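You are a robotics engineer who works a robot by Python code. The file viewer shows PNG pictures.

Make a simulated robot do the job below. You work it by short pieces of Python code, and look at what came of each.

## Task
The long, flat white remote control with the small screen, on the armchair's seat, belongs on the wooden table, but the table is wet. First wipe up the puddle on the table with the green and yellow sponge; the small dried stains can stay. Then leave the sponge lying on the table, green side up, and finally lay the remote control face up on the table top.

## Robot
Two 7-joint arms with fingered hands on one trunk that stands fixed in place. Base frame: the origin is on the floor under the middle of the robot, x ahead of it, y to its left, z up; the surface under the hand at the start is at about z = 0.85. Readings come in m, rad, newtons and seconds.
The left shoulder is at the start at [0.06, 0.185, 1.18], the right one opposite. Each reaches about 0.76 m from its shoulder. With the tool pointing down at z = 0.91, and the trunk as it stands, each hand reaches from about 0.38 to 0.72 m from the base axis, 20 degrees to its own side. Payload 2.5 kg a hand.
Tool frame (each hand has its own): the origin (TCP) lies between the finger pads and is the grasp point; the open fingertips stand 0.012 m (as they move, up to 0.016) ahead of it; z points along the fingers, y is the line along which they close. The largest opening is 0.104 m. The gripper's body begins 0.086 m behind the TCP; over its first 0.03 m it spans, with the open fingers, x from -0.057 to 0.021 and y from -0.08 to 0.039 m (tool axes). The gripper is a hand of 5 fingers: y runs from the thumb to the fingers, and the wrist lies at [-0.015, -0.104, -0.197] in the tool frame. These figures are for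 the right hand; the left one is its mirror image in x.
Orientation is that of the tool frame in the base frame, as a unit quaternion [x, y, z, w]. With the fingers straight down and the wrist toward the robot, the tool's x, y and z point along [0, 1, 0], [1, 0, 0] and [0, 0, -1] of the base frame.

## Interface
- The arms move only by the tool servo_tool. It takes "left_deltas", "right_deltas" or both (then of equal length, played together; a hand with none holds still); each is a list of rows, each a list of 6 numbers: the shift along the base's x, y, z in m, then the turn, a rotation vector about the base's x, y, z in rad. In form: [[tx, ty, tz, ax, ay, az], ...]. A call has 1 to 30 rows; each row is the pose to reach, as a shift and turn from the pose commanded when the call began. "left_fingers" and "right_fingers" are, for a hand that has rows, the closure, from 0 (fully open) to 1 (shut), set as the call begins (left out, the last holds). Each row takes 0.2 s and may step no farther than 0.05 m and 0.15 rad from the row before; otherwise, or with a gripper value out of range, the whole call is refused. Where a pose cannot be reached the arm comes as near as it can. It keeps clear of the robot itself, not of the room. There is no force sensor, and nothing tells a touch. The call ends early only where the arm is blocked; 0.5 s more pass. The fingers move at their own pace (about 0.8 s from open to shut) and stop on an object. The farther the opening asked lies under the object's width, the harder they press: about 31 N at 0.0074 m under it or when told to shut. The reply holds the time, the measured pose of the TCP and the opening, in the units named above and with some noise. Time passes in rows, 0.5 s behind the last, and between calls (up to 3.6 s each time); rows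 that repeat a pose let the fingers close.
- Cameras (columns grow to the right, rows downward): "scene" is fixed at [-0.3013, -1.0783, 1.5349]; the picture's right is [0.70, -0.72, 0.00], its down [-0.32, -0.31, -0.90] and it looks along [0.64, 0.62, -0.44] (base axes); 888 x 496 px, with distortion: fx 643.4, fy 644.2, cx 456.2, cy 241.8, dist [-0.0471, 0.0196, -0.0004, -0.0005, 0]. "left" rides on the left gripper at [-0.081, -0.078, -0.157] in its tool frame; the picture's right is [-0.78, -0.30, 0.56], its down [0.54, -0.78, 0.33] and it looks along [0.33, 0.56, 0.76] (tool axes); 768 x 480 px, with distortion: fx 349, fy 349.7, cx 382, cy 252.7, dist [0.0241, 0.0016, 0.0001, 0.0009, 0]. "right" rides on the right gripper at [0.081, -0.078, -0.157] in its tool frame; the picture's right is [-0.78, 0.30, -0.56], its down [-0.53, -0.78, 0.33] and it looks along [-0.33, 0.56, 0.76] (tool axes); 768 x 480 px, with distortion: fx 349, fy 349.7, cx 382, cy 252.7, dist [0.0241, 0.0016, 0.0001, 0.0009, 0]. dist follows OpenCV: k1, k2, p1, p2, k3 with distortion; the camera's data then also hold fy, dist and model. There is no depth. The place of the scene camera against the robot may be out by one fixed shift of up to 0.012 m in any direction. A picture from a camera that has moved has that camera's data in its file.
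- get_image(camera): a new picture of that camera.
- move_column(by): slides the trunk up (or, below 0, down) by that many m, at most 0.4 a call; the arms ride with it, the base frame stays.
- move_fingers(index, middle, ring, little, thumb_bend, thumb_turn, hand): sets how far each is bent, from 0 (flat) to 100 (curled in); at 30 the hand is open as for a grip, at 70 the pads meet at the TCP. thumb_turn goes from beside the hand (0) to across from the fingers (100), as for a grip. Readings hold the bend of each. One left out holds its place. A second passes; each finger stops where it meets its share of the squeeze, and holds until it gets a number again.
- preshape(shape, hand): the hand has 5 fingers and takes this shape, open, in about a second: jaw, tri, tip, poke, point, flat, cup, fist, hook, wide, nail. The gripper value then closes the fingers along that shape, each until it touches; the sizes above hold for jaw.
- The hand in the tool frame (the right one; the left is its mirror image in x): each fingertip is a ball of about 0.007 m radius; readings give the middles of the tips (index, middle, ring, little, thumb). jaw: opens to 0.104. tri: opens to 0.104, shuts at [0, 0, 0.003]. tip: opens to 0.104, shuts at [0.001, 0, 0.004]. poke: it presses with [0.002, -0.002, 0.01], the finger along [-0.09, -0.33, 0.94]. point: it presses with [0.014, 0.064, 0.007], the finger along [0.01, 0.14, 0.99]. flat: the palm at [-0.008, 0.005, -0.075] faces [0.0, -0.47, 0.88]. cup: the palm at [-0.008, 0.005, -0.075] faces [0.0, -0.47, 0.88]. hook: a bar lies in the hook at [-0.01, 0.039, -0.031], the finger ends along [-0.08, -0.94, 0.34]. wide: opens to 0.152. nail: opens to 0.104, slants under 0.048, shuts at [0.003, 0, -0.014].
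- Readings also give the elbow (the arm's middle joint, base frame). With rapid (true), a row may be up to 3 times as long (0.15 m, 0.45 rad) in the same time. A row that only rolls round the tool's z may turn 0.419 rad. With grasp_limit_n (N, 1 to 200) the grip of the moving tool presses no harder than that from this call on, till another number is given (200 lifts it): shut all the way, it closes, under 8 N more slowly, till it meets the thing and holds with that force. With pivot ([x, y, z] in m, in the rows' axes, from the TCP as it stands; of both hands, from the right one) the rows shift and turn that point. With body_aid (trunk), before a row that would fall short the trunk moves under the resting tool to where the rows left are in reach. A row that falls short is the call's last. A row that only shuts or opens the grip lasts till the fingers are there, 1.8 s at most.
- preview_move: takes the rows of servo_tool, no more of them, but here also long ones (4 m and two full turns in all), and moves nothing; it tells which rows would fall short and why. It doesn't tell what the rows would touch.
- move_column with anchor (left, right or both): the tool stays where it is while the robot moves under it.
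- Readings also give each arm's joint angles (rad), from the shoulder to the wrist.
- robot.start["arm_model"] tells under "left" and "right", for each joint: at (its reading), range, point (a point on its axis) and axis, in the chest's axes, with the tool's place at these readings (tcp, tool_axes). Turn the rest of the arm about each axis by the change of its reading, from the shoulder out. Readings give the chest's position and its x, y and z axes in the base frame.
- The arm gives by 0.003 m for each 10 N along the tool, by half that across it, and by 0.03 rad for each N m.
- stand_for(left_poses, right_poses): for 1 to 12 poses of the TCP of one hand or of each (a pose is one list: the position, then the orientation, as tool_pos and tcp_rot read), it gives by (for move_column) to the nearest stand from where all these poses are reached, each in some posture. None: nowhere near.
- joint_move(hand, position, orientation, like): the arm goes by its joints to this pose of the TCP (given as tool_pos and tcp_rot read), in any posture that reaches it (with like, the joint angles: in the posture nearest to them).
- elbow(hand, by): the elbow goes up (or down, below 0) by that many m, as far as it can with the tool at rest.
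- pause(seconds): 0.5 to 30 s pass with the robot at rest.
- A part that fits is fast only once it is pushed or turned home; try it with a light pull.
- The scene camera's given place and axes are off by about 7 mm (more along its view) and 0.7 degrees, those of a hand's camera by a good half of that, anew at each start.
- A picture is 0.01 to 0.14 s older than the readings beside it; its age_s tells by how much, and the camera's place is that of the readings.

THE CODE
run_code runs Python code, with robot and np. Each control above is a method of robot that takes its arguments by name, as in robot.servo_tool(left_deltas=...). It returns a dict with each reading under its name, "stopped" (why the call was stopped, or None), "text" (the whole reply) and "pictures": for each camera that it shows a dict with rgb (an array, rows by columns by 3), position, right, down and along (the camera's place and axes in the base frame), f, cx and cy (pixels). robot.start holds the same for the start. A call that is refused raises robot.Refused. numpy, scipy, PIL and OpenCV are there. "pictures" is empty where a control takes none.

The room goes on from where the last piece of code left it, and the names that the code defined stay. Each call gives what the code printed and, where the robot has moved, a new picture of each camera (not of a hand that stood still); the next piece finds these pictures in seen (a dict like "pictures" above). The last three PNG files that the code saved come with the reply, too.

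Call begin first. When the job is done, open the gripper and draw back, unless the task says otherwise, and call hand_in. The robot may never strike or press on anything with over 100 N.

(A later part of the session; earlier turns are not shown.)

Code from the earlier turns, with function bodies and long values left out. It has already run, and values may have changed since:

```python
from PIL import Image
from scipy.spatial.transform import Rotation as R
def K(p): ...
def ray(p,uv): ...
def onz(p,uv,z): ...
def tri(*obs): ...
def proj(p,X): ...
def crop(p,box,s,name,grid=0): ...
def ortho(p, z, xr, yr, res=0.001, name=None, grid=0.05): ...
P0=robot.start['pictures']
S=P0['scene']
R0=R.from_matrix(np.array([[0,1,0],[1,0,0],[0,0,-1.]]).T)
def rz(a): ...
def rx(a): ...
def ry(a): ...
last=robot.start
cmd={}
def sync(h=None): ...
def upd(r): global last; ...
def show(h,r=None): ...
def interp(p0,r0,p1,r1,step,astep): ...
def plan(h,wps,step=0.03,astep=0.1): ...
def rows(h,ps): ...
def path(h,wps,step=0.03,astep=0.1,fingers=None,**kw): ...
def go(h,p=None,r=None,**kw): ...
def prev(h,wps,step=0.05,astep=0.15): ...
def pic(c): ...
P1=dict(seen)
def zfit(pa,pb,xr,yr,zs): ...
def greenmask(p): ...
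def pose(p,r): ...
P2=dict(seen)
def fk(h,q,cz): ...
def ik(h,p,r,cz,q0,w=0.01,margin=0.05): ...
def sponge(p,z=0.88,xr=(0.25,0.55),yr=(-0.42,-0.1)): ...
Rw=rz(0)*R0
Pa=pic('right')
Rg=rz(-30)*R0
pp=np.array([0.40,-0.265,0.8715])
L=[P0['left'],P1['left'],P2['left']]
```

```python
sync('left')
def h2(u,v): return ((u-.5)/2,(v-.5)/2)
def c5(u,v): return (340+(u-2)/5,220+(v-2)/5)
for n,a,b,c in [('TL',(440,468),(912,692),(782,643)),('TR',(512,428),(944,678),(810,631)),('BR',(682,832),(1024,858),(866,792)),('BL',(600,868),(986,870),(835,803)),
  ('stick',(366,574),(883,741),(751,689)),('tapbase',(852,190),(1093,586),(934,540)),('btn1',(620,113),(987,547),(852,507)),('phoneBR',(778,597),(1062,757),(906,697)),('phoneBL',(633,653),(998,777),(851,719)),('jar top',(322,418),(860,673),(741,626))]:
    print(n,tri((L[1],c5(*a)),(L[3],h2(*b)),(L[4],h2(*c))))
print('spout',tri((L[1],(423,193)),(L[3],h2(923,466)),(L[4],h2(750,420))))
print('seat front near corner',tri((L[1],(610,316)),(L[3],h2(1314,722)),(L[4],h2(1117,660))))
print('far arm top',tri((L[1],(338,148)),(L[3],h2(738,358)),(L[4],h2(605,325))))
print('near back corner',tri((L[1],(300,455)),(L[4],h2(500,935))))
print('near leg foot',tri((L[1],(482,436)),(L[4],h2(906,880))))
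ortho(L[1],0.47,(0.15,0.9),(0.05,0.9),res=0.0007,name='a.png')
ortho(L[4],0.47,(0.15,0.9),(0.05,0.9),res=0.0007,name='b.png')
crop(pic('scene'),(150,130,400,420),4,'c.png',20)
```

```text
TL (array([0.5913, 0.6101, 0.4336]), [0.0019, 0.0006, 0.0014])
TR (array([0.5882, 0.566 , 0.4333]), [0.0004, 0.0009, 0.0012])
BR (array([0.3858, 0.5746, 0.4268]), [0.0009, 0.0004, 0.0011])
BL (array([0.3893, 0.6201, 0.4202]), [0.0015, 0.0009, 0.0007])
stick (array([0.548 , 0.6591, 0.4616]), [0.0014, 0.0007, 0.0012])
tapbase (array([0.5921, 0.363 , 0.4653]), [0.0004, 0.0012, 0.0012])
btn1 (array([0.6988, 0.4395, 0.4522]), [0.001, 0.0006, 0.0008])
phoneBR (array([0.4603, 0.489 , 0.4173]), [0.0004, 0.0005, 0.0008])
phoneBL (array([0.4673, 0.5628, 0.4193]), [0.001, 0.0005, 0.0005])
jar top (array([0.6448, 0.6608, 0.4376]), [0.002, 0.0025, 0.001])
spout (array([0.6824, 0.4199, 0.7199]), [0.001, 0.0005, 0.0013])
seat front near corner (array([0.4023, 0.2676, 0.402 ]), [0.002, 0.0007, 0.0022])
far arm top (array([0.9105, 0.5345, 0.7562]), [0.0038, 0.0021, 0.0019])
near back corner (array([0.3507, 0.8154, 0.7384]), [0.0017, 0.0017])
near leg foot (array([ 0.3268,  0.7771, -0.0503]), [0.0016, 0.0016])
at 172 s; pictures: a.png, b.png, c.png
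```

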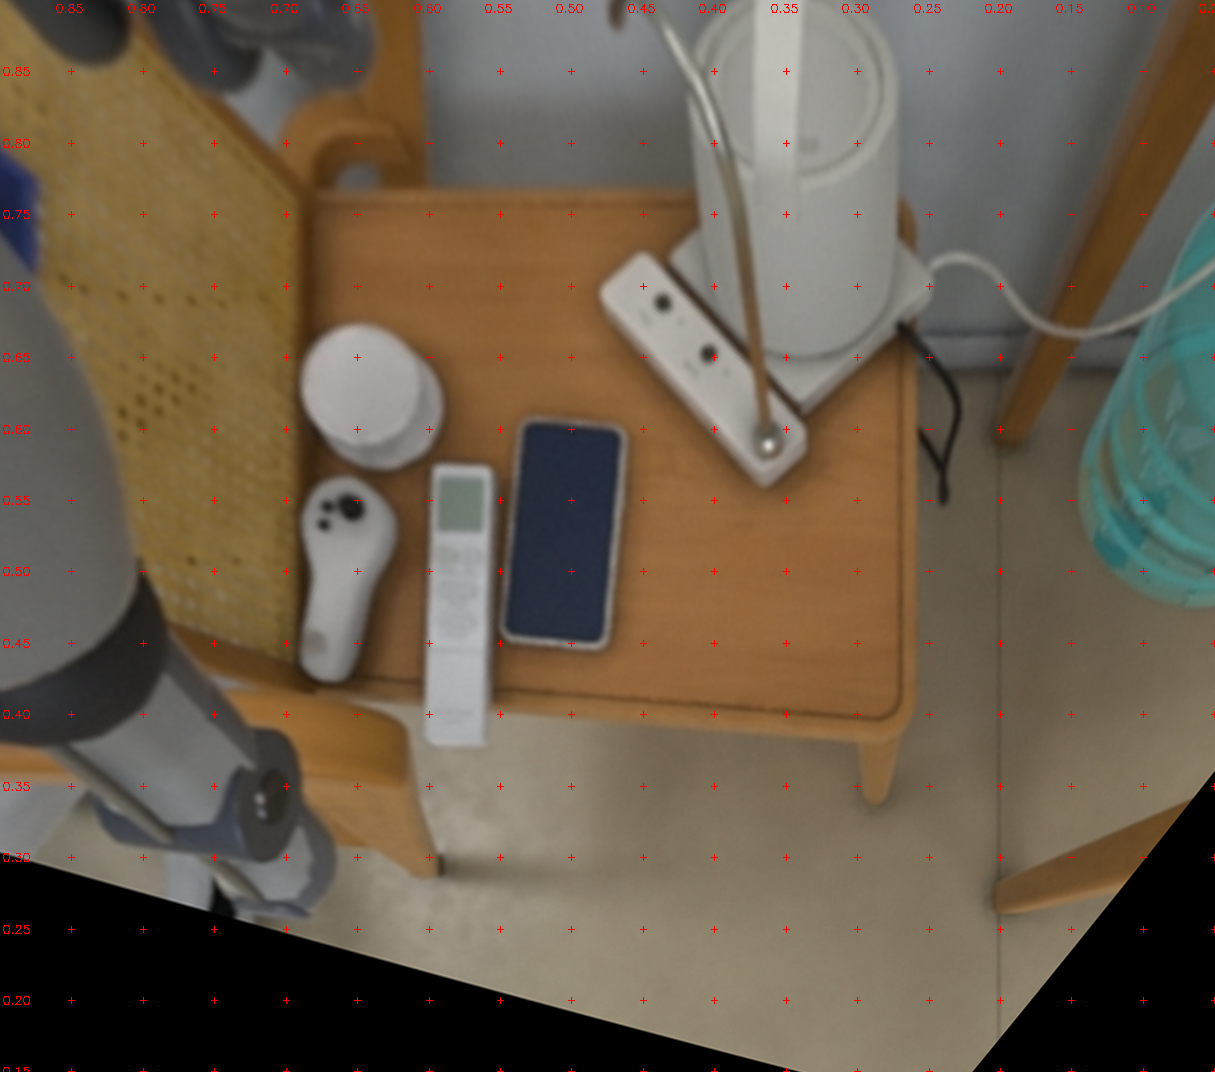

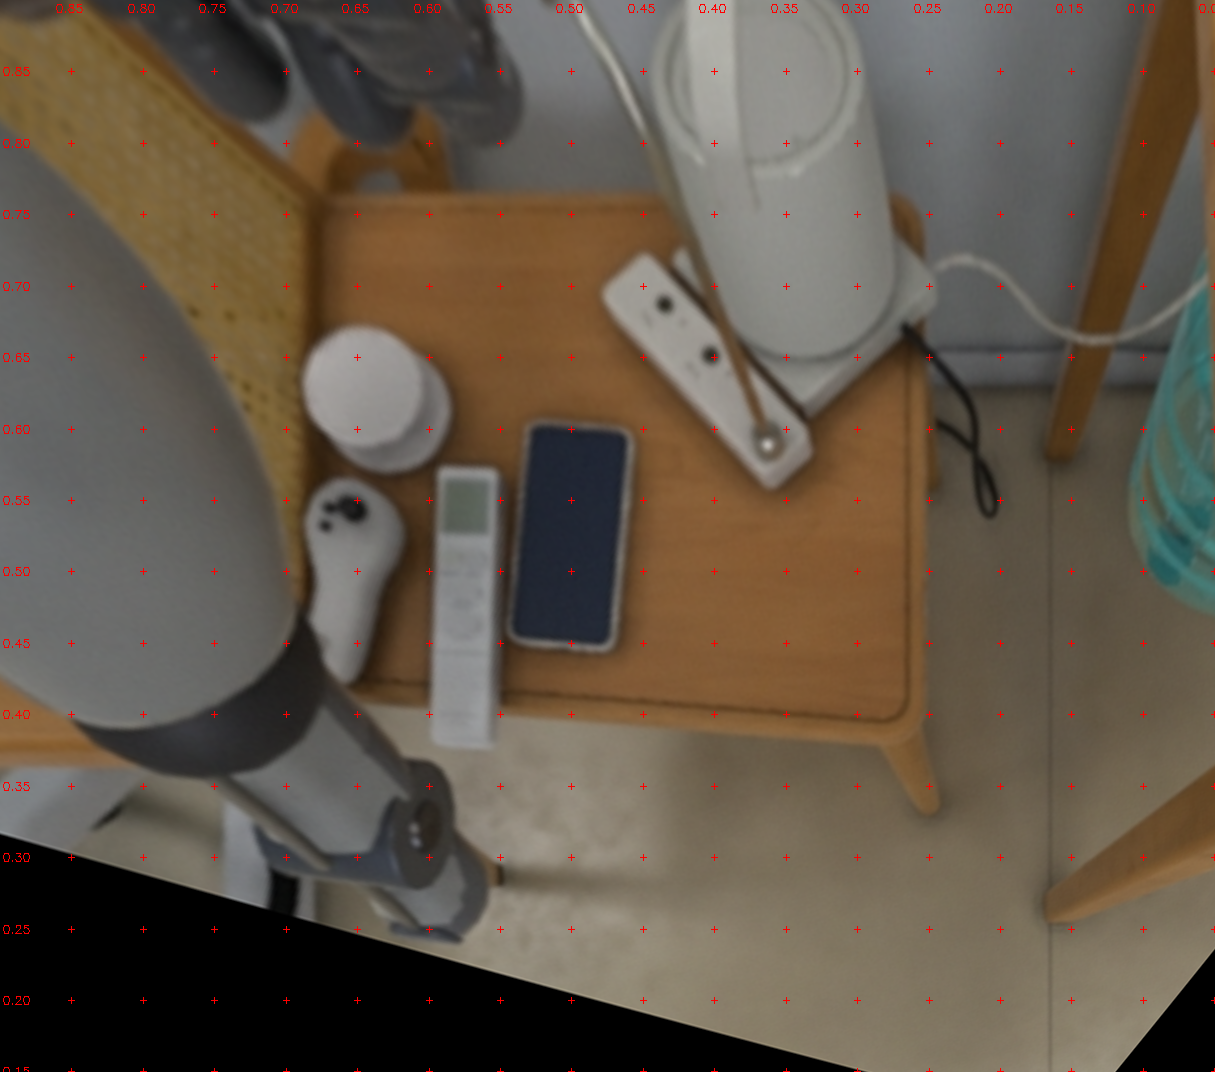

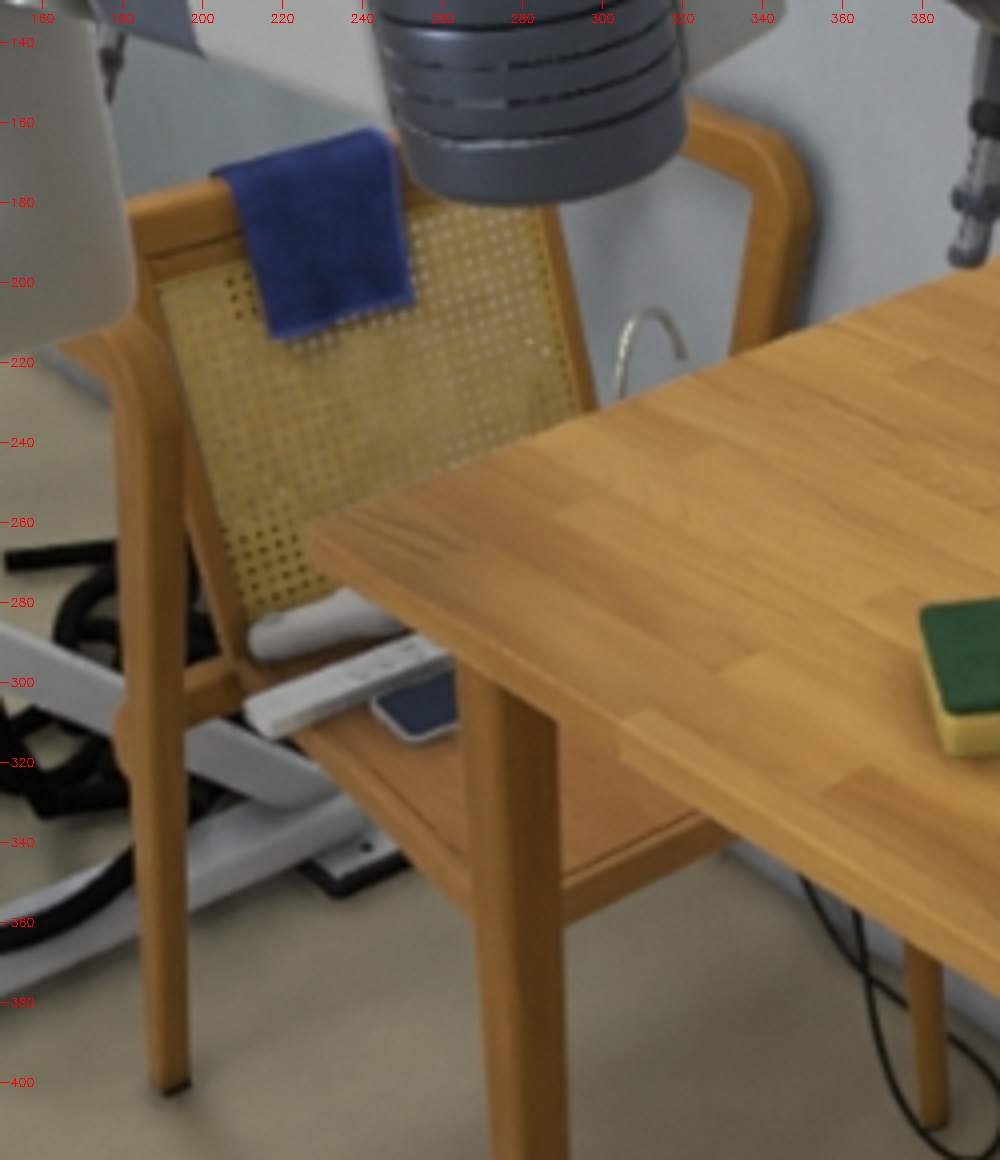

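```python
crop(L[1],(340,360,520,480),6,'a.png',10)
crop(L[2],(360,360,540,480),6,'b.png',10)
crop(L[3],(380,380,560,480),6,'c.png',10)
```

```text
at 172 s; pictures: a.png, b.png, c.png
```

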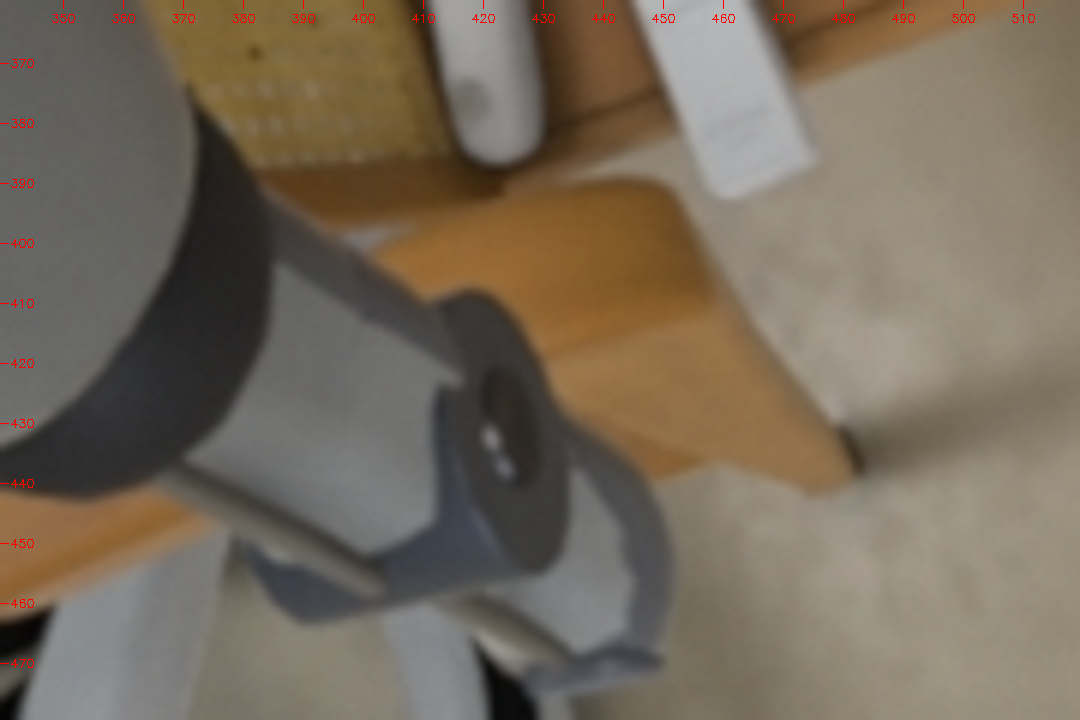

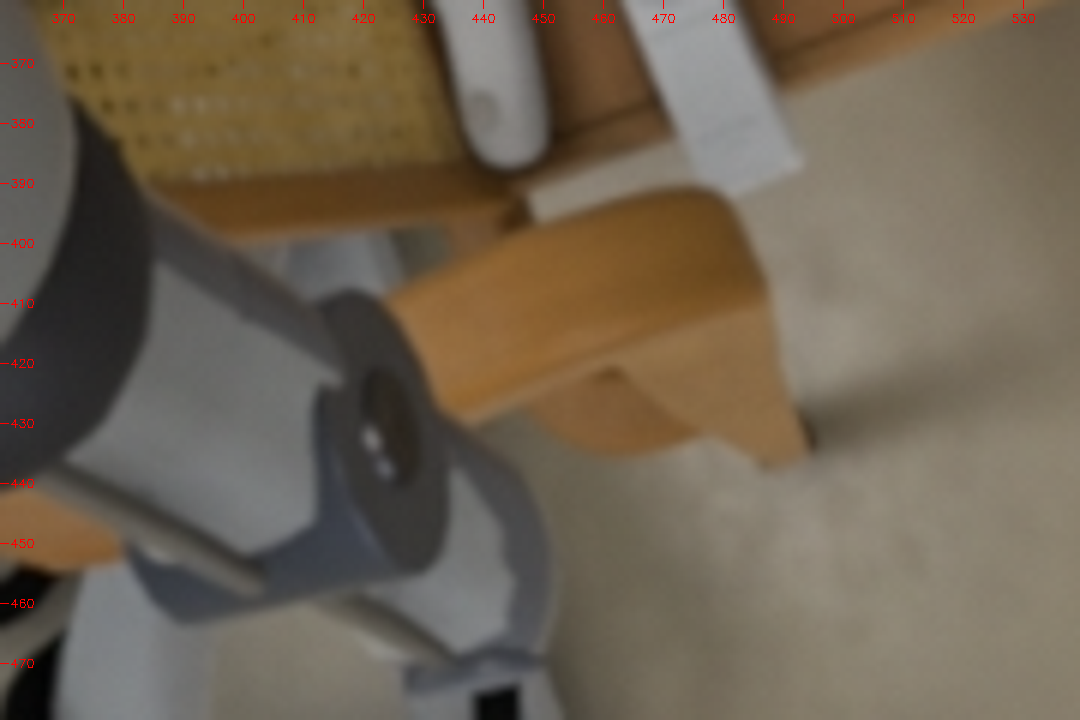

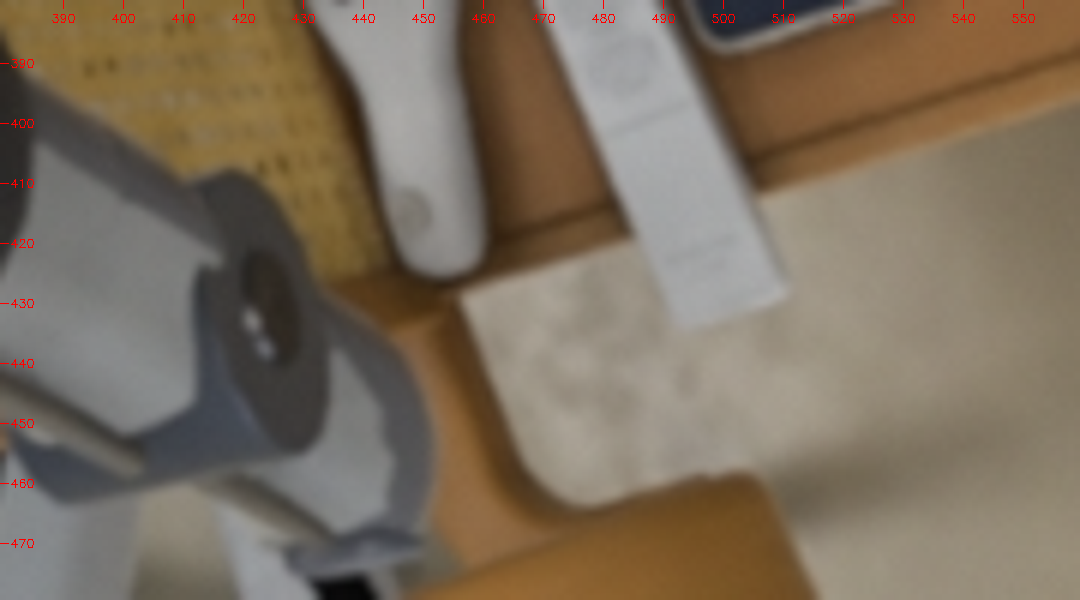

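```python
print('post top inner',tri((L[1],(451,392)),(L[2],(481,394)),(L[3],(507,460))))
print('post top outer',tri((L[1],(461,411)),(L[2],(488,410))))
print('foot',tri((L[1],(483,436)),(L[2],(495,434)),(S,(196,401))))
Rr=rz(90)*R0
g=np.array([0.445,0.592,0.43])
for cz in [0.62,0.66,0.70,0.74,0.78]:
  for q0 in [[0.9,1.0,-1.0,1.0,1.0,-0.7,0.9],[0.5,0.8,0,1.0,0,-0.7,0.9],[1.2,0.8,-1.5,1.0,-1,0.7,0.9]]:
    s,e1,e2=ik('left',g,Rr,cz,np.array(q0));pts=fk('left',s,cz)[2]
    print(cz,s.round(2),round(e1,4),round(e2,3),'elbow',pts[3].round(2),'wrist',pts[5].round(2))
print()
for p,r in [((0.08,-0.65,1.0),rz(-90)*R0),((0.1,-0.55,1.05),rz(-80)*R0),((0.05,-0.6,1.0),rz(-70)*R0)]:
    s,e1,e2=ik('right',np.array(p),r,1.298,np.array(last['right_joint angles']));pts=fk('right',s,1.298)[2]
    print(s.round(2),round(e1,4),round(e2,3),'elbow',pts[3].round(2),'wrist',pts[5].round(2))
prev('right',[((0.3,-0.5,1.12),rz(-45)*R0),((0.08,-0.62,1.08),rz(-85)*R0)])
print('counter',onz(P2['right'],(540,62),0.85),onz(S,(630,490),0.85))
```

```text
post top inner (array([0.3393, 0.5157, 0.7292]), [0.001, 0.0014, 0.0005])
post top outer (array([0.3146, 0.5209, 0.7103]), [0.0, 0.0])
foot (array([0.3088, 0.7251, 0.0989]), [0.007, 0.0048, 0.0115])
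0.62 [ 1.24  1.16 -1.    1.06  0.69 -1.6   1.34] 0.0 0.0 elbow [0.18 0.43 0.59] wrist [0.43 0.49 0.63]
0.62 [ 0.9   0.81  0.01  1.06 -0.06 -1.73  0.95] 0.0 0.0 elbow [0.22 0.38 0.52] wrist [0.43 0.49 0.63]
0.62 [ 1.88  1.18 -2.04  1.06 -2.03  1.4  -1.64] 0.0 0.0 elbow [0.18 0.43 0.65] wrist [0.43 0.49 0.63]
0.66 [ 1.14  1.16 -1.01  1.05  0.71 -1.51  1.41] 0.0 0.0 elbow [0.18 0.43 0.62] wrist [0.43 0.49 0.63]
0.66 [ 0.8   0.79  0.03  1.05 -0.04 -1.65  1.01] 0.0 0.0 elbow [0.21 0.38 0.54] wrist [0.43 0.49 0.63]
0.66 [ 1.79  1.17 -2.07  1.05 -2.01  1.3  -1.57] 0.0 0.0 elbow [0.18 0.43 0.68] wrist [0.43 0.49 0.63]
0.7 [ 1.06  1.14 -1.04  1.01  0.72 -1.42  1.46] 0.0 0.0 elbow [0.18 0.42 0.65] wrist [0.43 0.49 0.63]
0.7 [ 0.72  0.77  0.04  1.01 -0.04 -1.56  1.06] 0.0 0.0 elbow [0.2  0.37 0.57] wrist [0.43 0.49 0.63]
0.7 [ 1.7   1.13 -2.13  1.01 -1.97  1.19 -1.51] 0.0 0.0 elbow [0.19 0.42 0.71] wrist [0.43 0.49 0.63]
0.74 [ 1.    1.09 -1.06  0.94  0.72 -1.32  1.5 ] 0.0 0.0 elbow [0.18 0.42 0.67] wrist [0.43 0.49 0.63]
0.74 [ 0.68  0.74  0.04  0.94 -0.05 -1.46  1.1 ] 0.0 0.0 elbow [0.2  0.37 0.6 ] wrist [0.43 0.49 0.63]
0.74 [ 1.6   1.07 -2.18  0.94 -1.91  1.08 -1.46] 0.0 0.0 elbow [0.2  0.41 0.73] wrist [0.43 0.49 0.63]
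0.78 [ 0.95  1.02 -1.08  0.82  0.71 -1.22  1.53] 0.0 0.0 elbow [0.19 0.41 0.7 ] wrist [0.43 0.49 0.63]
0.78 [ 0.66  0.7   0.03  0.82 -0.07 -1.34  1.15] 0.0 0.0 elbow [0.2  0.36 0.63] wrist [0.43 0.49 0.63]
0.78 [ 1.48  1.   -2.21  0.82 -1.84  0.97 -1.44] 0.0 0.0 elbow [0.22 0.4  0.75] wrist [0.43 0.49 0.63]

[ 1.44  2.33 -1.93  1.73  0.87 -0.83  1.37] 0.0 0.0 elbow [-0.11 -0.39  1.31] wrist [ 0.06 -0.55  1.2 ]
[ 0.97  2.52 -1.73  2.23  0.78 -0.72  1.68] 0.0002 0.001 elbow [-0.11 -0.36  1.41] wrist [ 0.07 -0.45  1.25]
[ 1.23  2.52 -2.01  1.89  0.88 -0.42  1.15] 0.0 0.0 elbow [-0.14 -0.36  1.36] wrist [ 0.   -0.51  1.2 ]
every row is in reach
right fingertips at the last pose, as now bent (base frame): [[0.091, -0.674, 1.076], [0.074, -0.678, 1.076], [0.057, -0.679, 1.08], [0.043, -0.677, 1.098], [0.075, -0.563, 1.078]]
counter [ 0.95178351 -0.91372136  0.85      ] [ 0.31155099 -0.81152171  0.85      ]
at 172 s; pictures: scene
```

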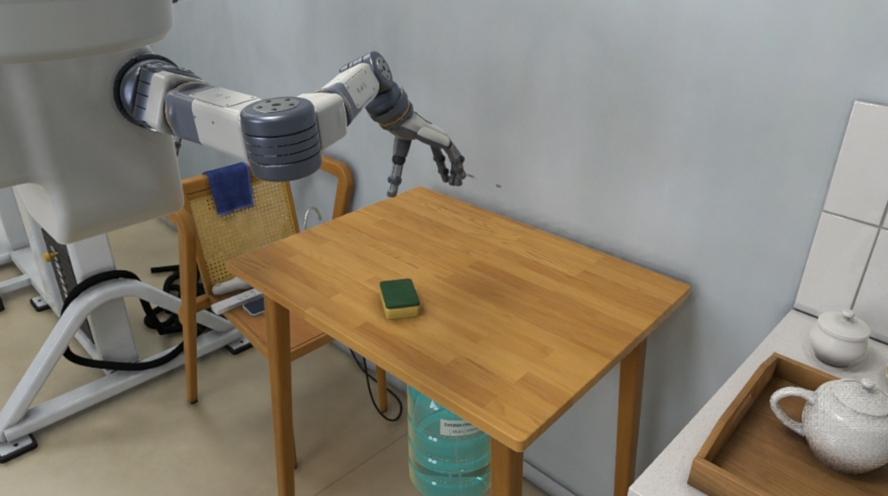

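```python
path('right',[((0.3,-0.5,1.12),rz(-45)*R0),((0.07,-0.60,1.08),rz(-85)*R0)],step=0.03,astep=0.1)
print(fk('right',last['right_joint angles'],last['chest position'][2])[2].round(3))
for cz,p in [(0.74,(0.44,0.40,0.55)),(0.74,(0.44,0.42,0.50)),(0.74,(0.45,0.52,0.50)),(0.74,(0.45,0.592,0.50)),(0.74,(0.45,0.592,0.43))]:
  for q0 in [[0.5,0.8,0,1.0,0,-0.7,0.9],[0.3,0.6,0.4,1.0,0,-0.7,0.9]]:
    s,e1,e2=ik('left',np.array(p),Rr,cz,np.array(q0));pts=fk('left',s,cz)[2]
    print(p,s.round(2),round(e1,4),round(e2,3),'elbow',pts[3].round(2),'wrist',pts[5].round(2))
prev('left',[((0.42,0.38,1.06),rz(30)*R0),((0.45,0.42,1.06),Rr)])
```

```text
!!  t: 175.3
left_tool_pos: [0.3067, 0.3064, 1.0516]
left_tcp_rot: [0.707, 0.707, -0.001, 0.0]
left_opening: 0.1039
left_shape: jaw
left_bend: [30.0, 30.0, 30.0, 30.0, 30.0, 97.0]
left_fingertips: [[-0.0057, 0.0582, 0.0027], [0.0108, 0.0586, 0.0032], [0.0284, 0.0597, -0.0001], [0.0431, 0.0573, -0.0198], [0.0004, -0.0587, 0.0023]]
left_joint angles: [0.904, 1.958, -1.316, 2.512, 0.833, -0.695, 0.979]
left_elbow: [-0.0024, 0.4432, 1.3543]
right_tool_pos: [0.088, -0.592, 1.0825]
right_tcp_rot: [0.997, 0.074, 0.001, -0.001]
right_opening: 0.0972
right_shape: jaw
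right_bend: [32.0, 32.0, 32.0, 33.0, 33.0, 98.0]
right_fingertips: [[0.0062, 0.0549, 0.0041], [-0.011, 0.0563, 0.0033], [-0.0285, 0.0576, -0.0001], [-0.042, 0.0547, -0.0182], [-0.001, -0.0565, 0.0015]]
right_joint angles: [1.293, 2.562, -1.649, 2.065, 1.044, -0.927, 1.203]
right_elbow: [-0.1474, -0.3481, 1.3556]
right hand out of reach, approached as far as the arm can: row 16 (row 16: the arm would meet the robot's body; short by 0.021 m and 0.052 rad)
right joints allow a turn about the tool's z of: [2.269, 0.0]
trunk travel left (down, up): [-0.694, 0.246]
chest position: [0.0001, -0.0001, 1.2986]
chest axes: [[1.0, 0.0, -0.0002], [0.0, 1.0, 0.0], [0.0002, 0.0, 1.0]]
right t 175.3 pos [0.088, -0.592, 1.0825] cmd [ 0.07 -0.6   1.08] rerr [ 0.002 -0.002  0.061] open 0.0972 elbow [-0.1474, -0.3481, 1.3556] chest 1.2986 q [1.293, 2.562, -1.649, 2.065, 1.044, -0.927, 1.203] stopped None
[[ 0.06  -0.126  1.299]
 [ 0.06  -0.185  1.299]
 [-0.005 -0.229  1.317]
 [-0.147 -0.35   1.356]
 [-0.088 -0.407  1.332]
 [ 0.058 -0.49   1.278]
 [ 0.063 -0.523  1.234]]
(0.44, 0.4, 0.55) [ 1.48  1.12 -1.43  1.69  0.96 -1.96  2.01] 0.0001 0.001 elbow [0.2  0.42 0.73] wrist [0.42 0.3  0.75]
(0.44, 0.4, 0.55) [ 0.8   0.02  0.38  1.69 -0.96 -1.96  0.64] 0.0 0.0 elbow [0.27 0.2  0.56] wrist [0.43 0.3  0.75]
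(0.44, 0.42, 0.5) [ 0.95  1.06 -0.89  1.65  0.67 -1.96  1.86] 0.0001 0.001 elbow [0.19 0.41 0.67] wrist [0.42 0.32 0.7 ]
(0.44, 0.42, 0.5) [ 0.63  0.2   0.28  1.65 -0.67 -1.96  0.85] 0.0 0.0 elbow [0.23 0.24 0.54] wrist [0.43 0.32 0.7 ]
(0.45, 0.52, 0.5) [ 0.67  0.68  0.04  1.33 -0.1  -1.84  1.1 ] 0.0 0.0 elbow [0.21 0.36 0.59] wrist [0.43 0.42 0.7 ]
(0.45, 0.52, 0.5) [ 0.69  0.54  0.21  1.33 -0.32 -1.81  0.96] 0.0 0.0 elbow [0.22 0.33 0.58] wrist [0.43 0.42 0.7 ]
(0.45, 0.592, 0.5) [ 0.81  0.78  0.02  1.01 -0.05 -1.62  1.02] 0.0 0.0 elbow [0.21 0.37 0.62] wrist [0.43 0.49 0.7 ]
(0.45, 0.592, 0.5) [ 0.82  0.67  0.21  1.01 -0.26 -1.6   0.91] 0.0 0.0 elbow [0.23 0.36 0.61] wrist [0.43 0.49 0.7 ]
(0.45, 0.592, 0.43) [ 0.71  0.73  0.03  0.9  -0.06 -1.45  1.1 ] 0.0 0.0 elbow [0.21 0.37 0.6 ] wrist [0.43 0.49 0.63]
(0.45, 0.592, 0.43) [ 0.73  0.63  0.24  0.9  -0.26 -1.43  1.  ] 0.0 0.0 elbow [0.22 0.35 0.59] wrist [0.43 0.49 0.63]
every row is in reach
left fingertips at the last pose, as now bent (base frame): [[0.455, 0.477, 1.057], [0.438, 0.478, 1.056], [0.421, 0.479, 1.06], [0.406, 0.476, 1.079], [0.449, 0.36, 1.058]]
at 175 s; pictures: scene, right
```

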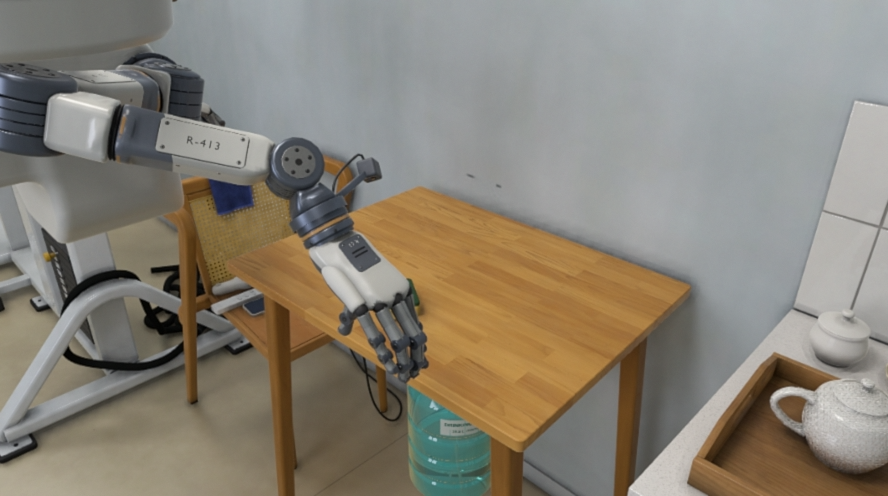

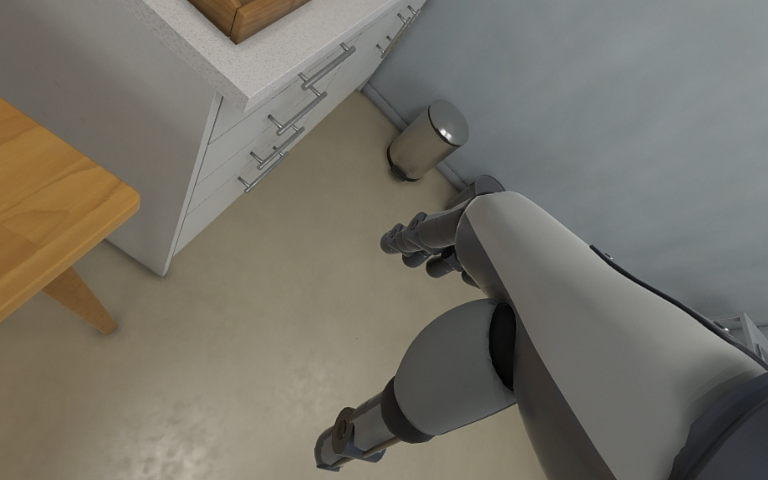

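```python
go('right',(0.085,-0.66,1.04),cmd['right'][1])
sync('left')
path('left',[((0.42,0.38,1.06),rz(30)*R0),((0.45,0.43,1.04),Rr)])
print(fk('left',last['left_joint angles'],last['chest position'][2])[2].round(3))
L.append(pic('left'))
```

```text
right t 176.3 pos [0.0855, -0.6601, 1.0403] cmd [ 0.085 -0.66   1.04 ] rerr [0.002 0.002 0.   ] open 0.0972 elbow [-0.1123, -0.3876, 1.3335] chest 1.2985 q [1.347, 2.365, -1.791, 1.7, 1.086, -0.761, 1.073] stopped None
left t 180.1 pos [0.4487, 0.4282, 1.0397] cmd [0.45 0.43 1.04] rerr [-0.006 -0.004 -0.004] open 0.1039 elbow [0.1909, 0.4158, 1.2415] chest 1.3002 q [1.072, 1.087, -1.115, 1.569, 0.749, -1.82, 1.918] stopped None
[[0.06  0.126 1.3  ]
 [0.06  0.185 1.3  ]
 [0.093 0.257 1.282]
 [0.188 0.416 1.24 ]
 [0.272 0.399 1.236]
 [0.433 0.325 1.237]
 [0.433 0.358 1.193]]
at 180 s; pictures: scene, right, left
```

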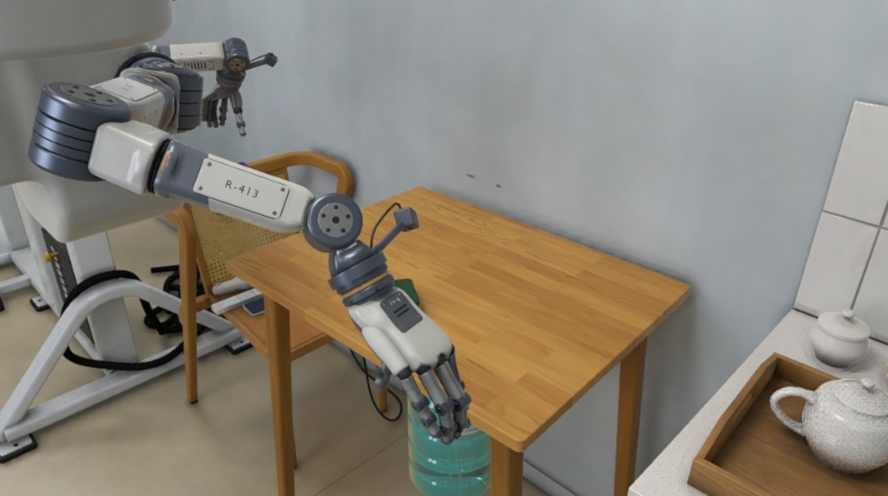

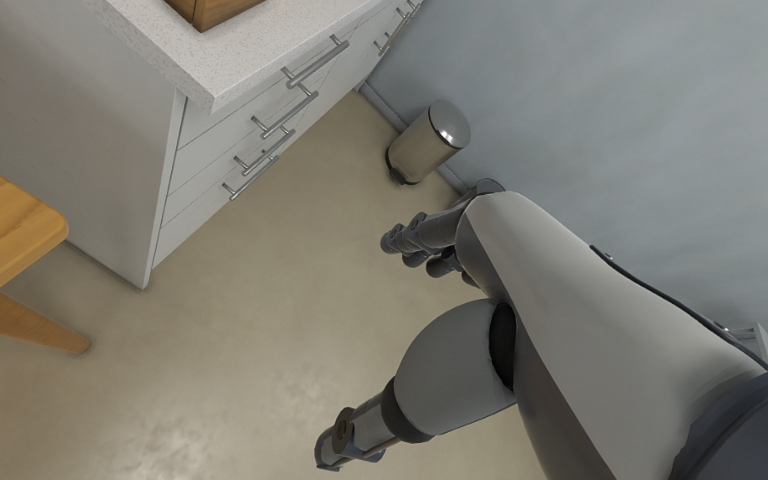

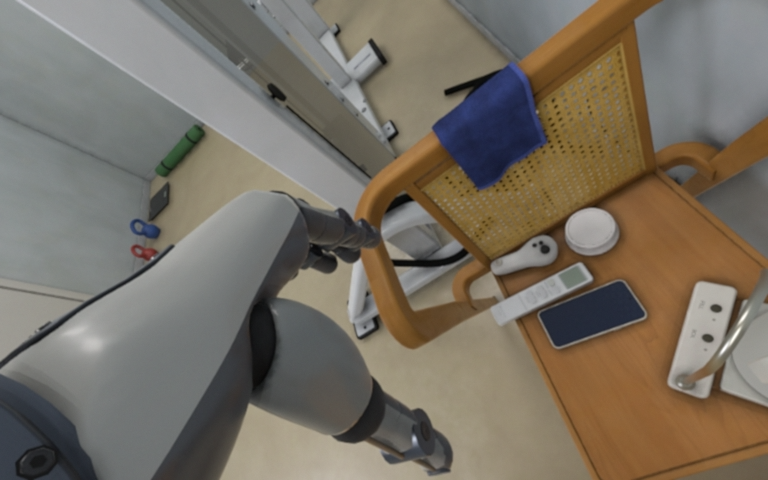

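```python
upd(robot.move_column(by=-0.25));sync();show('left');show('right')
upd(robot.pause(seconds=0.5))
L.append(pic('left'))
```

```text
left t 183.9 pos [0.45, 0.4298, 0.7906] cmd [0.45   0.4298 0.7906] rerr [0. 0. 0.] open 0.1039 elbow [0.1877, 0.4163, 0.9938] chest 1.052 q [1.089, 1.091, -1.141, 1.569, 0.757, -1.815, 1.923] stopped None
right t 183.9 pos [0.0865, -0.6605, 0.7894] cmd [ 0.0865 -0.6605  0.7894] rerr [0. 0. 0.] open 0.0972 elbow [-0.1174, -0.3891, 1.0851] chest 1.052 q [1.356, 2.365, -1.799, 1.7, 1.072, -0.761, 1.08] stopped None
at 184 s; pictures: scene, right, left
```

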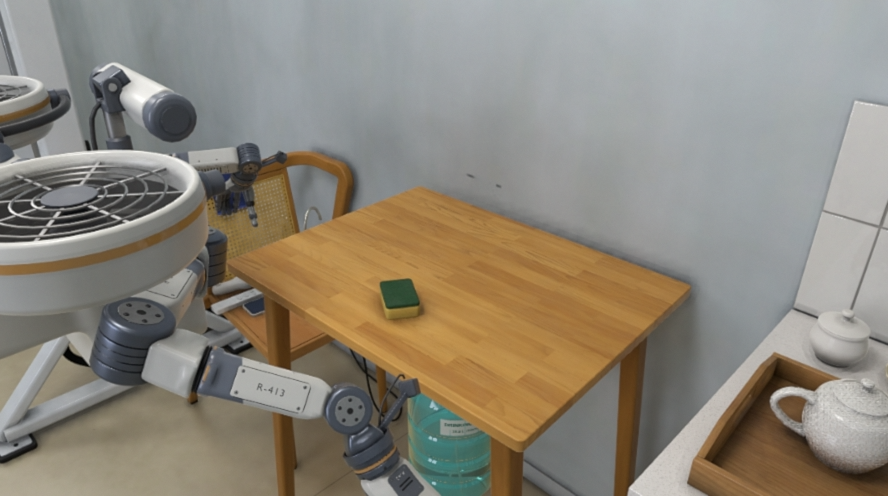

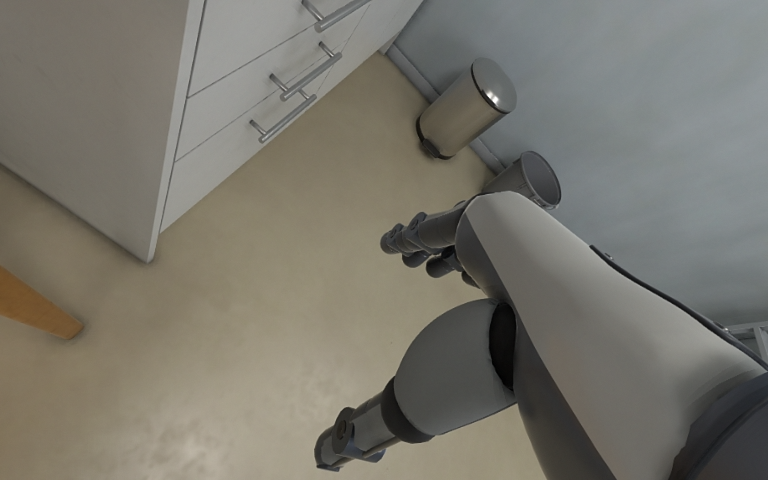

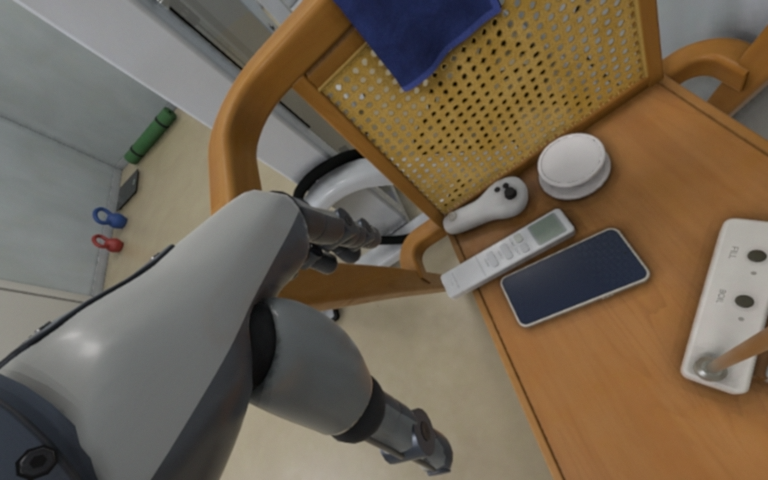

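```python
Sn=seen['scene']
def shifted(p,dz):
    q=dict(p);q['position']=np.array(p['position'])+[0,0,dz];return q
hub=tri((shifted(S,-1.1802),(39,85.5)),(shifted(Sn,-1.052),(68,196)));print('hub rel chest',hub)
for uv in [(205,190),(120,150),(100,245),(0,255)]: print(uv,onz(shifted(Sn,-1.052),uv,hub[0][2]).round(3))
for uv in [(46,88),(10,75)]: print('left fan',uv,onz(shifted(Sn,-1.052),uv,hub[0][2]).round(3))
crop(L[6],(420,160,660,340),5,'a.png',10)
crop(L[5],(470,220,670,360),6,'b.png',10)
```

```text
hub rel chest (array([-0.1239, -0.2764,  0.2029]), [0.0009, 0.0009])
(205, 190) [-0.004 -0.375  0.203]
(120, 150) [-0.016 -0.145  0.203]
(100, 245) [-0.145 -0.438  0.203]
(0, 255) [-0.221 -0.39   0.203]
left fan (46, 88) [0.03  0.365 0.203]
left fan (10, 75) [0.015 0.563 0.203]
at 184 s; pictures: a.png, b.png
```

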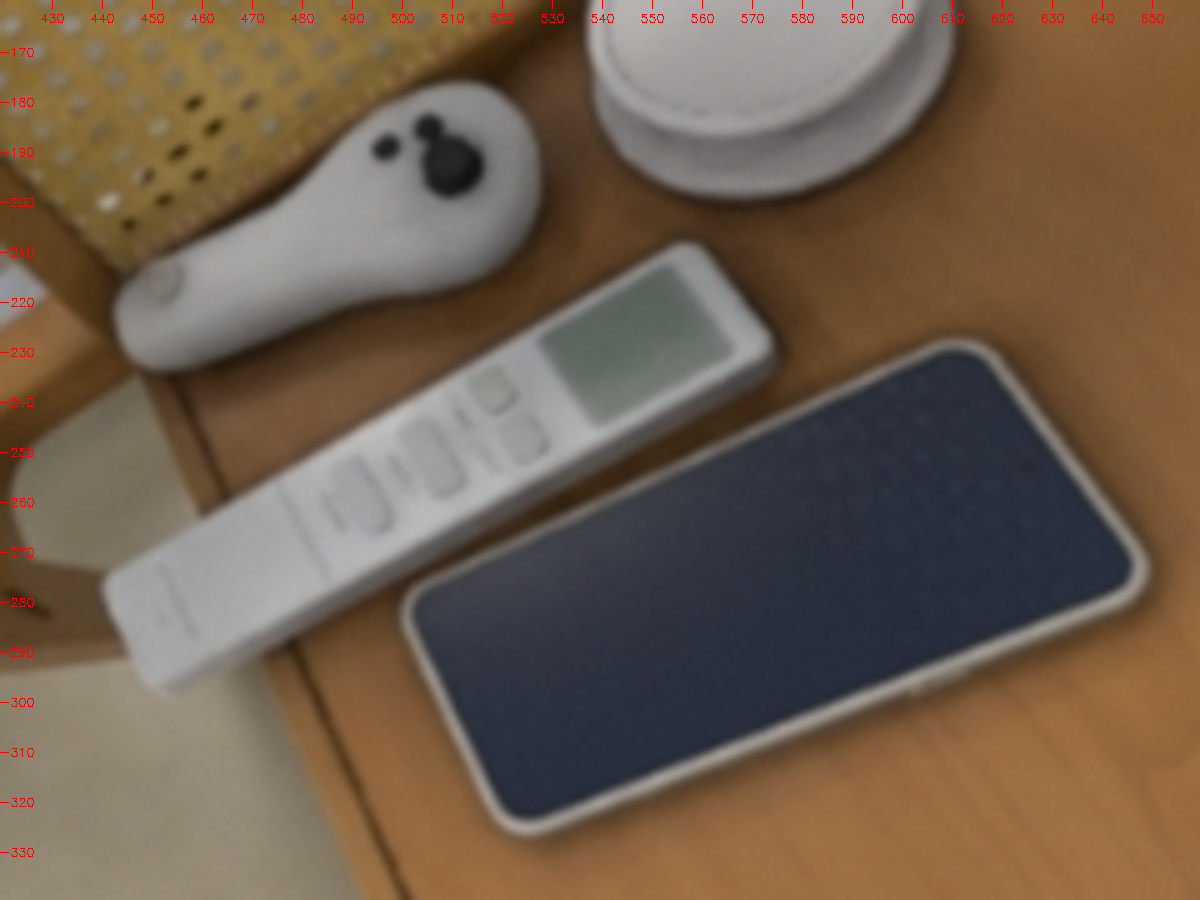

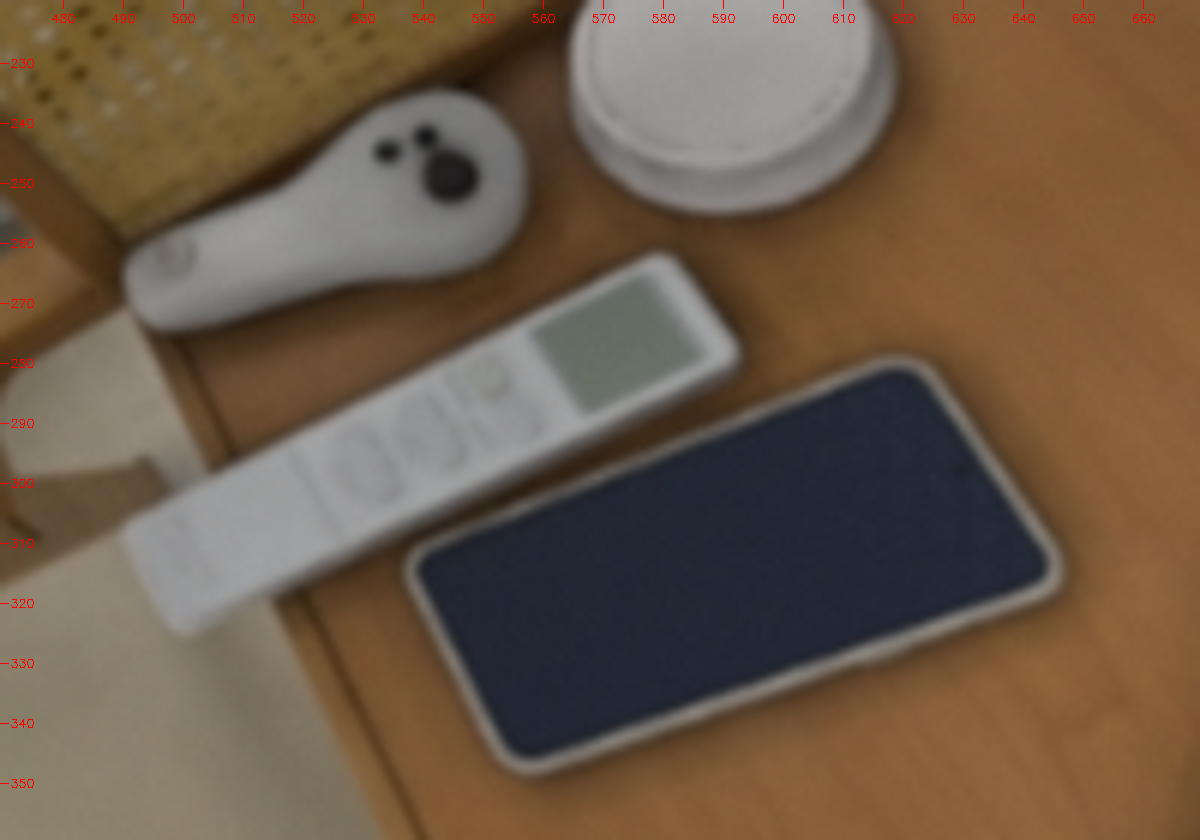

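```python
def cc(box,s): return lambda u,v:(box[0]+(u+.5)/s-.5,box[1]+(v+.5)/s-.5)
f6=cc((420,160),5);f5=cc((470,220),6)
for n,a,b,c in [('scrTL',(668,264),(650,272),(448,479)),('scrTR',(734,352),(704,353),(510,446)),('scrBR',(598,424),(583,414),(536,517)),('scrBL',(537,337),(529,332),(478,547)),('stick',(452,166),(451,176),(366,574))]:
    print(n,tri((L[6],f6(*a)),(L[5],f5(*b))),tri((L[6],f6(*a)),(L[5],f5(*b)),(L[1],c5(*c))))
upd(robot.move_column(by=-0.2));sync();show('left');show('right')
upd(robot.pause(seconds=0.5))
L.append(pic('left'))
```

```text
scrTL (array([0.5862, 0.6024, 0.4398]), [0.0009, 0.0009]) (array([0.5878, 0.6112, 0.4203]), [0.001, 0.0026, 0.0016])
scrTR (array([0.5859, 0.5749, 0.4257]), [0.0002, 0.0002]) (array([0.5861, 0.5757, 0.4215]), [0.001, 0.0005, 0.0014])
scrBR (array([0.5448, 0.572 , 0.4375]), [0.0001, 0.0001]) (array([0.5449, 0.5759, 0.4262]), [0.0009, 0.0007, 0.0004])
scrBL (array([0.5455, 0.602 , 0.4451]), [0.0004, 0.0004]) (array([0.5457, 0.6094, 0.4275]), [0.0012, 0.0016, 0.0007])
stick (array([0.5539, 0.6551, 0.4655]), [0.0004, 0.0004]) (array([0.5541, 0.6632, 0.4496]), [0.0017, 0.0016, 0.0009])
left t 187.4 pos [0.4488, 0.4286, 0.5915] cmd [0.4488 0.4286 0.5915] rerr [0. 0. 0.] open 0.1039 elbow [0.1902, 0.4143, 0.7924] chest 0.8489 q [1.094, 1.093, -1.14, 1.571, 0.761, -1.82, 1.92] stopped None
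right t 187.4 pos [0.0843, -0.6605, 0.5912] cmd [ 0.0843 -0.6605  0.5912] rerr [0. 0. 0.] open 0.0972 elbow [-0.1142, -0.387, 0.883] chest 0.8489 q [1.347, 2.368, -1.787, 1.703, 1.084, -0.764, 1.073] stopped None
at 188 s; pictures: scene, right, left
```

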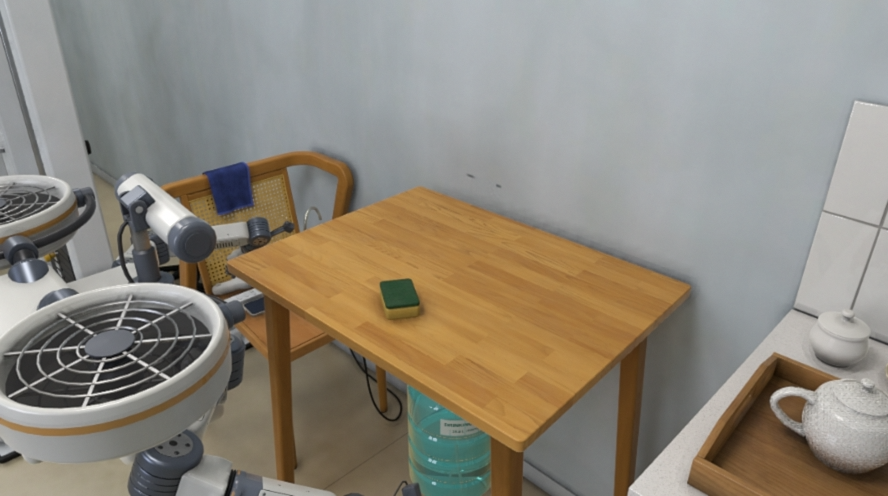

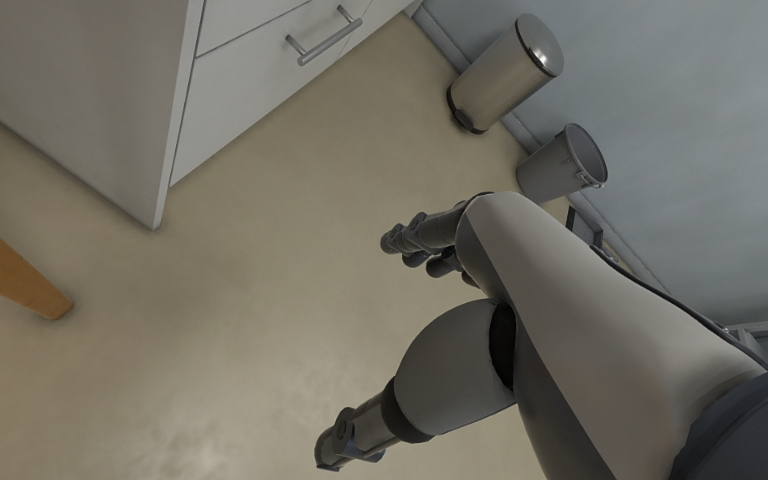

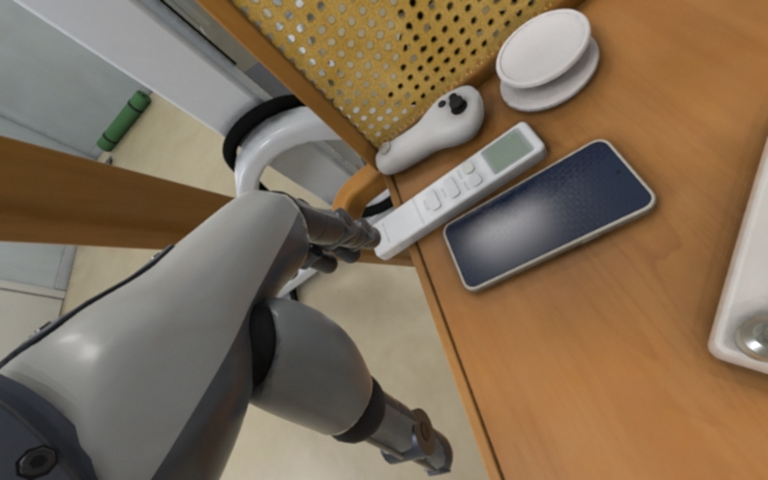

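```python
def onx(p,uv,x):
    o,d=ray(p,uv); return o+d*(x-o[0])/d[0]
for uv in [(0,241),(165,248),(362,262),(412,266)]: print('front',onx(L[7],uv,0.315).round(3))
for uv in [(0,137),(235,198)]: print('back',onx(L[7],uv,0.345).round(3))
for uv in [(415,347),(495,305)]: print('front5',onx(L[5],uv,0.315).round(3))
upd(robot.elbow(hand='left',by=-0.07));show('left')
def still(c):
    upd(robot.pause(seconds=0.5));p=pic(c);p['tcp']=np.array(last[c+'_tool_pos']);p['rot']=R.from_quat(last[c+'_tcp_rot']);return p
go('left',(0.45,0.50,0.58),Rr,step=0.02);L.append(still('left'))
go('left',(0.42,0.45,0.54),rz(70)*R0,step=0.02);L.append(still('left'))
Image.fromarray(L[8]['rgb']).save('a.png')
```

```text
front [0.315 0.521 0.718]
front [0.315 0.553 0.636]
front [0.315 0.656 0.337]
front [0.315 0.73  0.121]
back [0.345 0.563 0.736]
back [0.345 0.611 0.593]
front5 [0.315 0.519 0.716]
front5 [ 0.315  0.807 -0.133]
left t 189.3 pos [0.4488, 0.4287, 0.5897] cmd [0.4488 0.4286 0.5915] rerr [-0.004  0.    -0.002] open 0.1039 elbow [0.1855, 0.3869, 0.7212] chest 0.8487 q [0.684, 0.869, -0.466, 1.571, 0.346, -1.991, 1.625] stopped None
left t 190.5 pos [0.4495, 0.501, 0.5779] cmd [0.45 0.5  0.58] rerr [0.004 0.004 0.002] open 0.1039 elbow [0.1786, 0.3972, 0.7318] chest 0.8488 q [0.677, 0.942, -0.428, 1.367, 0.356, -1.785, 1.503] stopped None
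left t 192.4 pos [0.4212, 0.4503, 0.539] cmd [0.42 0.45 0.54] rerr [ 0.002 -0.     0.003] open 0.1039 elbow [0.1182, 0.4198, 0.7309] chest 0.8488 q [0.305, 1.086, -0.358, 1.742, 0.464, -1.604, 1.511] stopped None
at 193 s; pictures: scene, left, a.png
```

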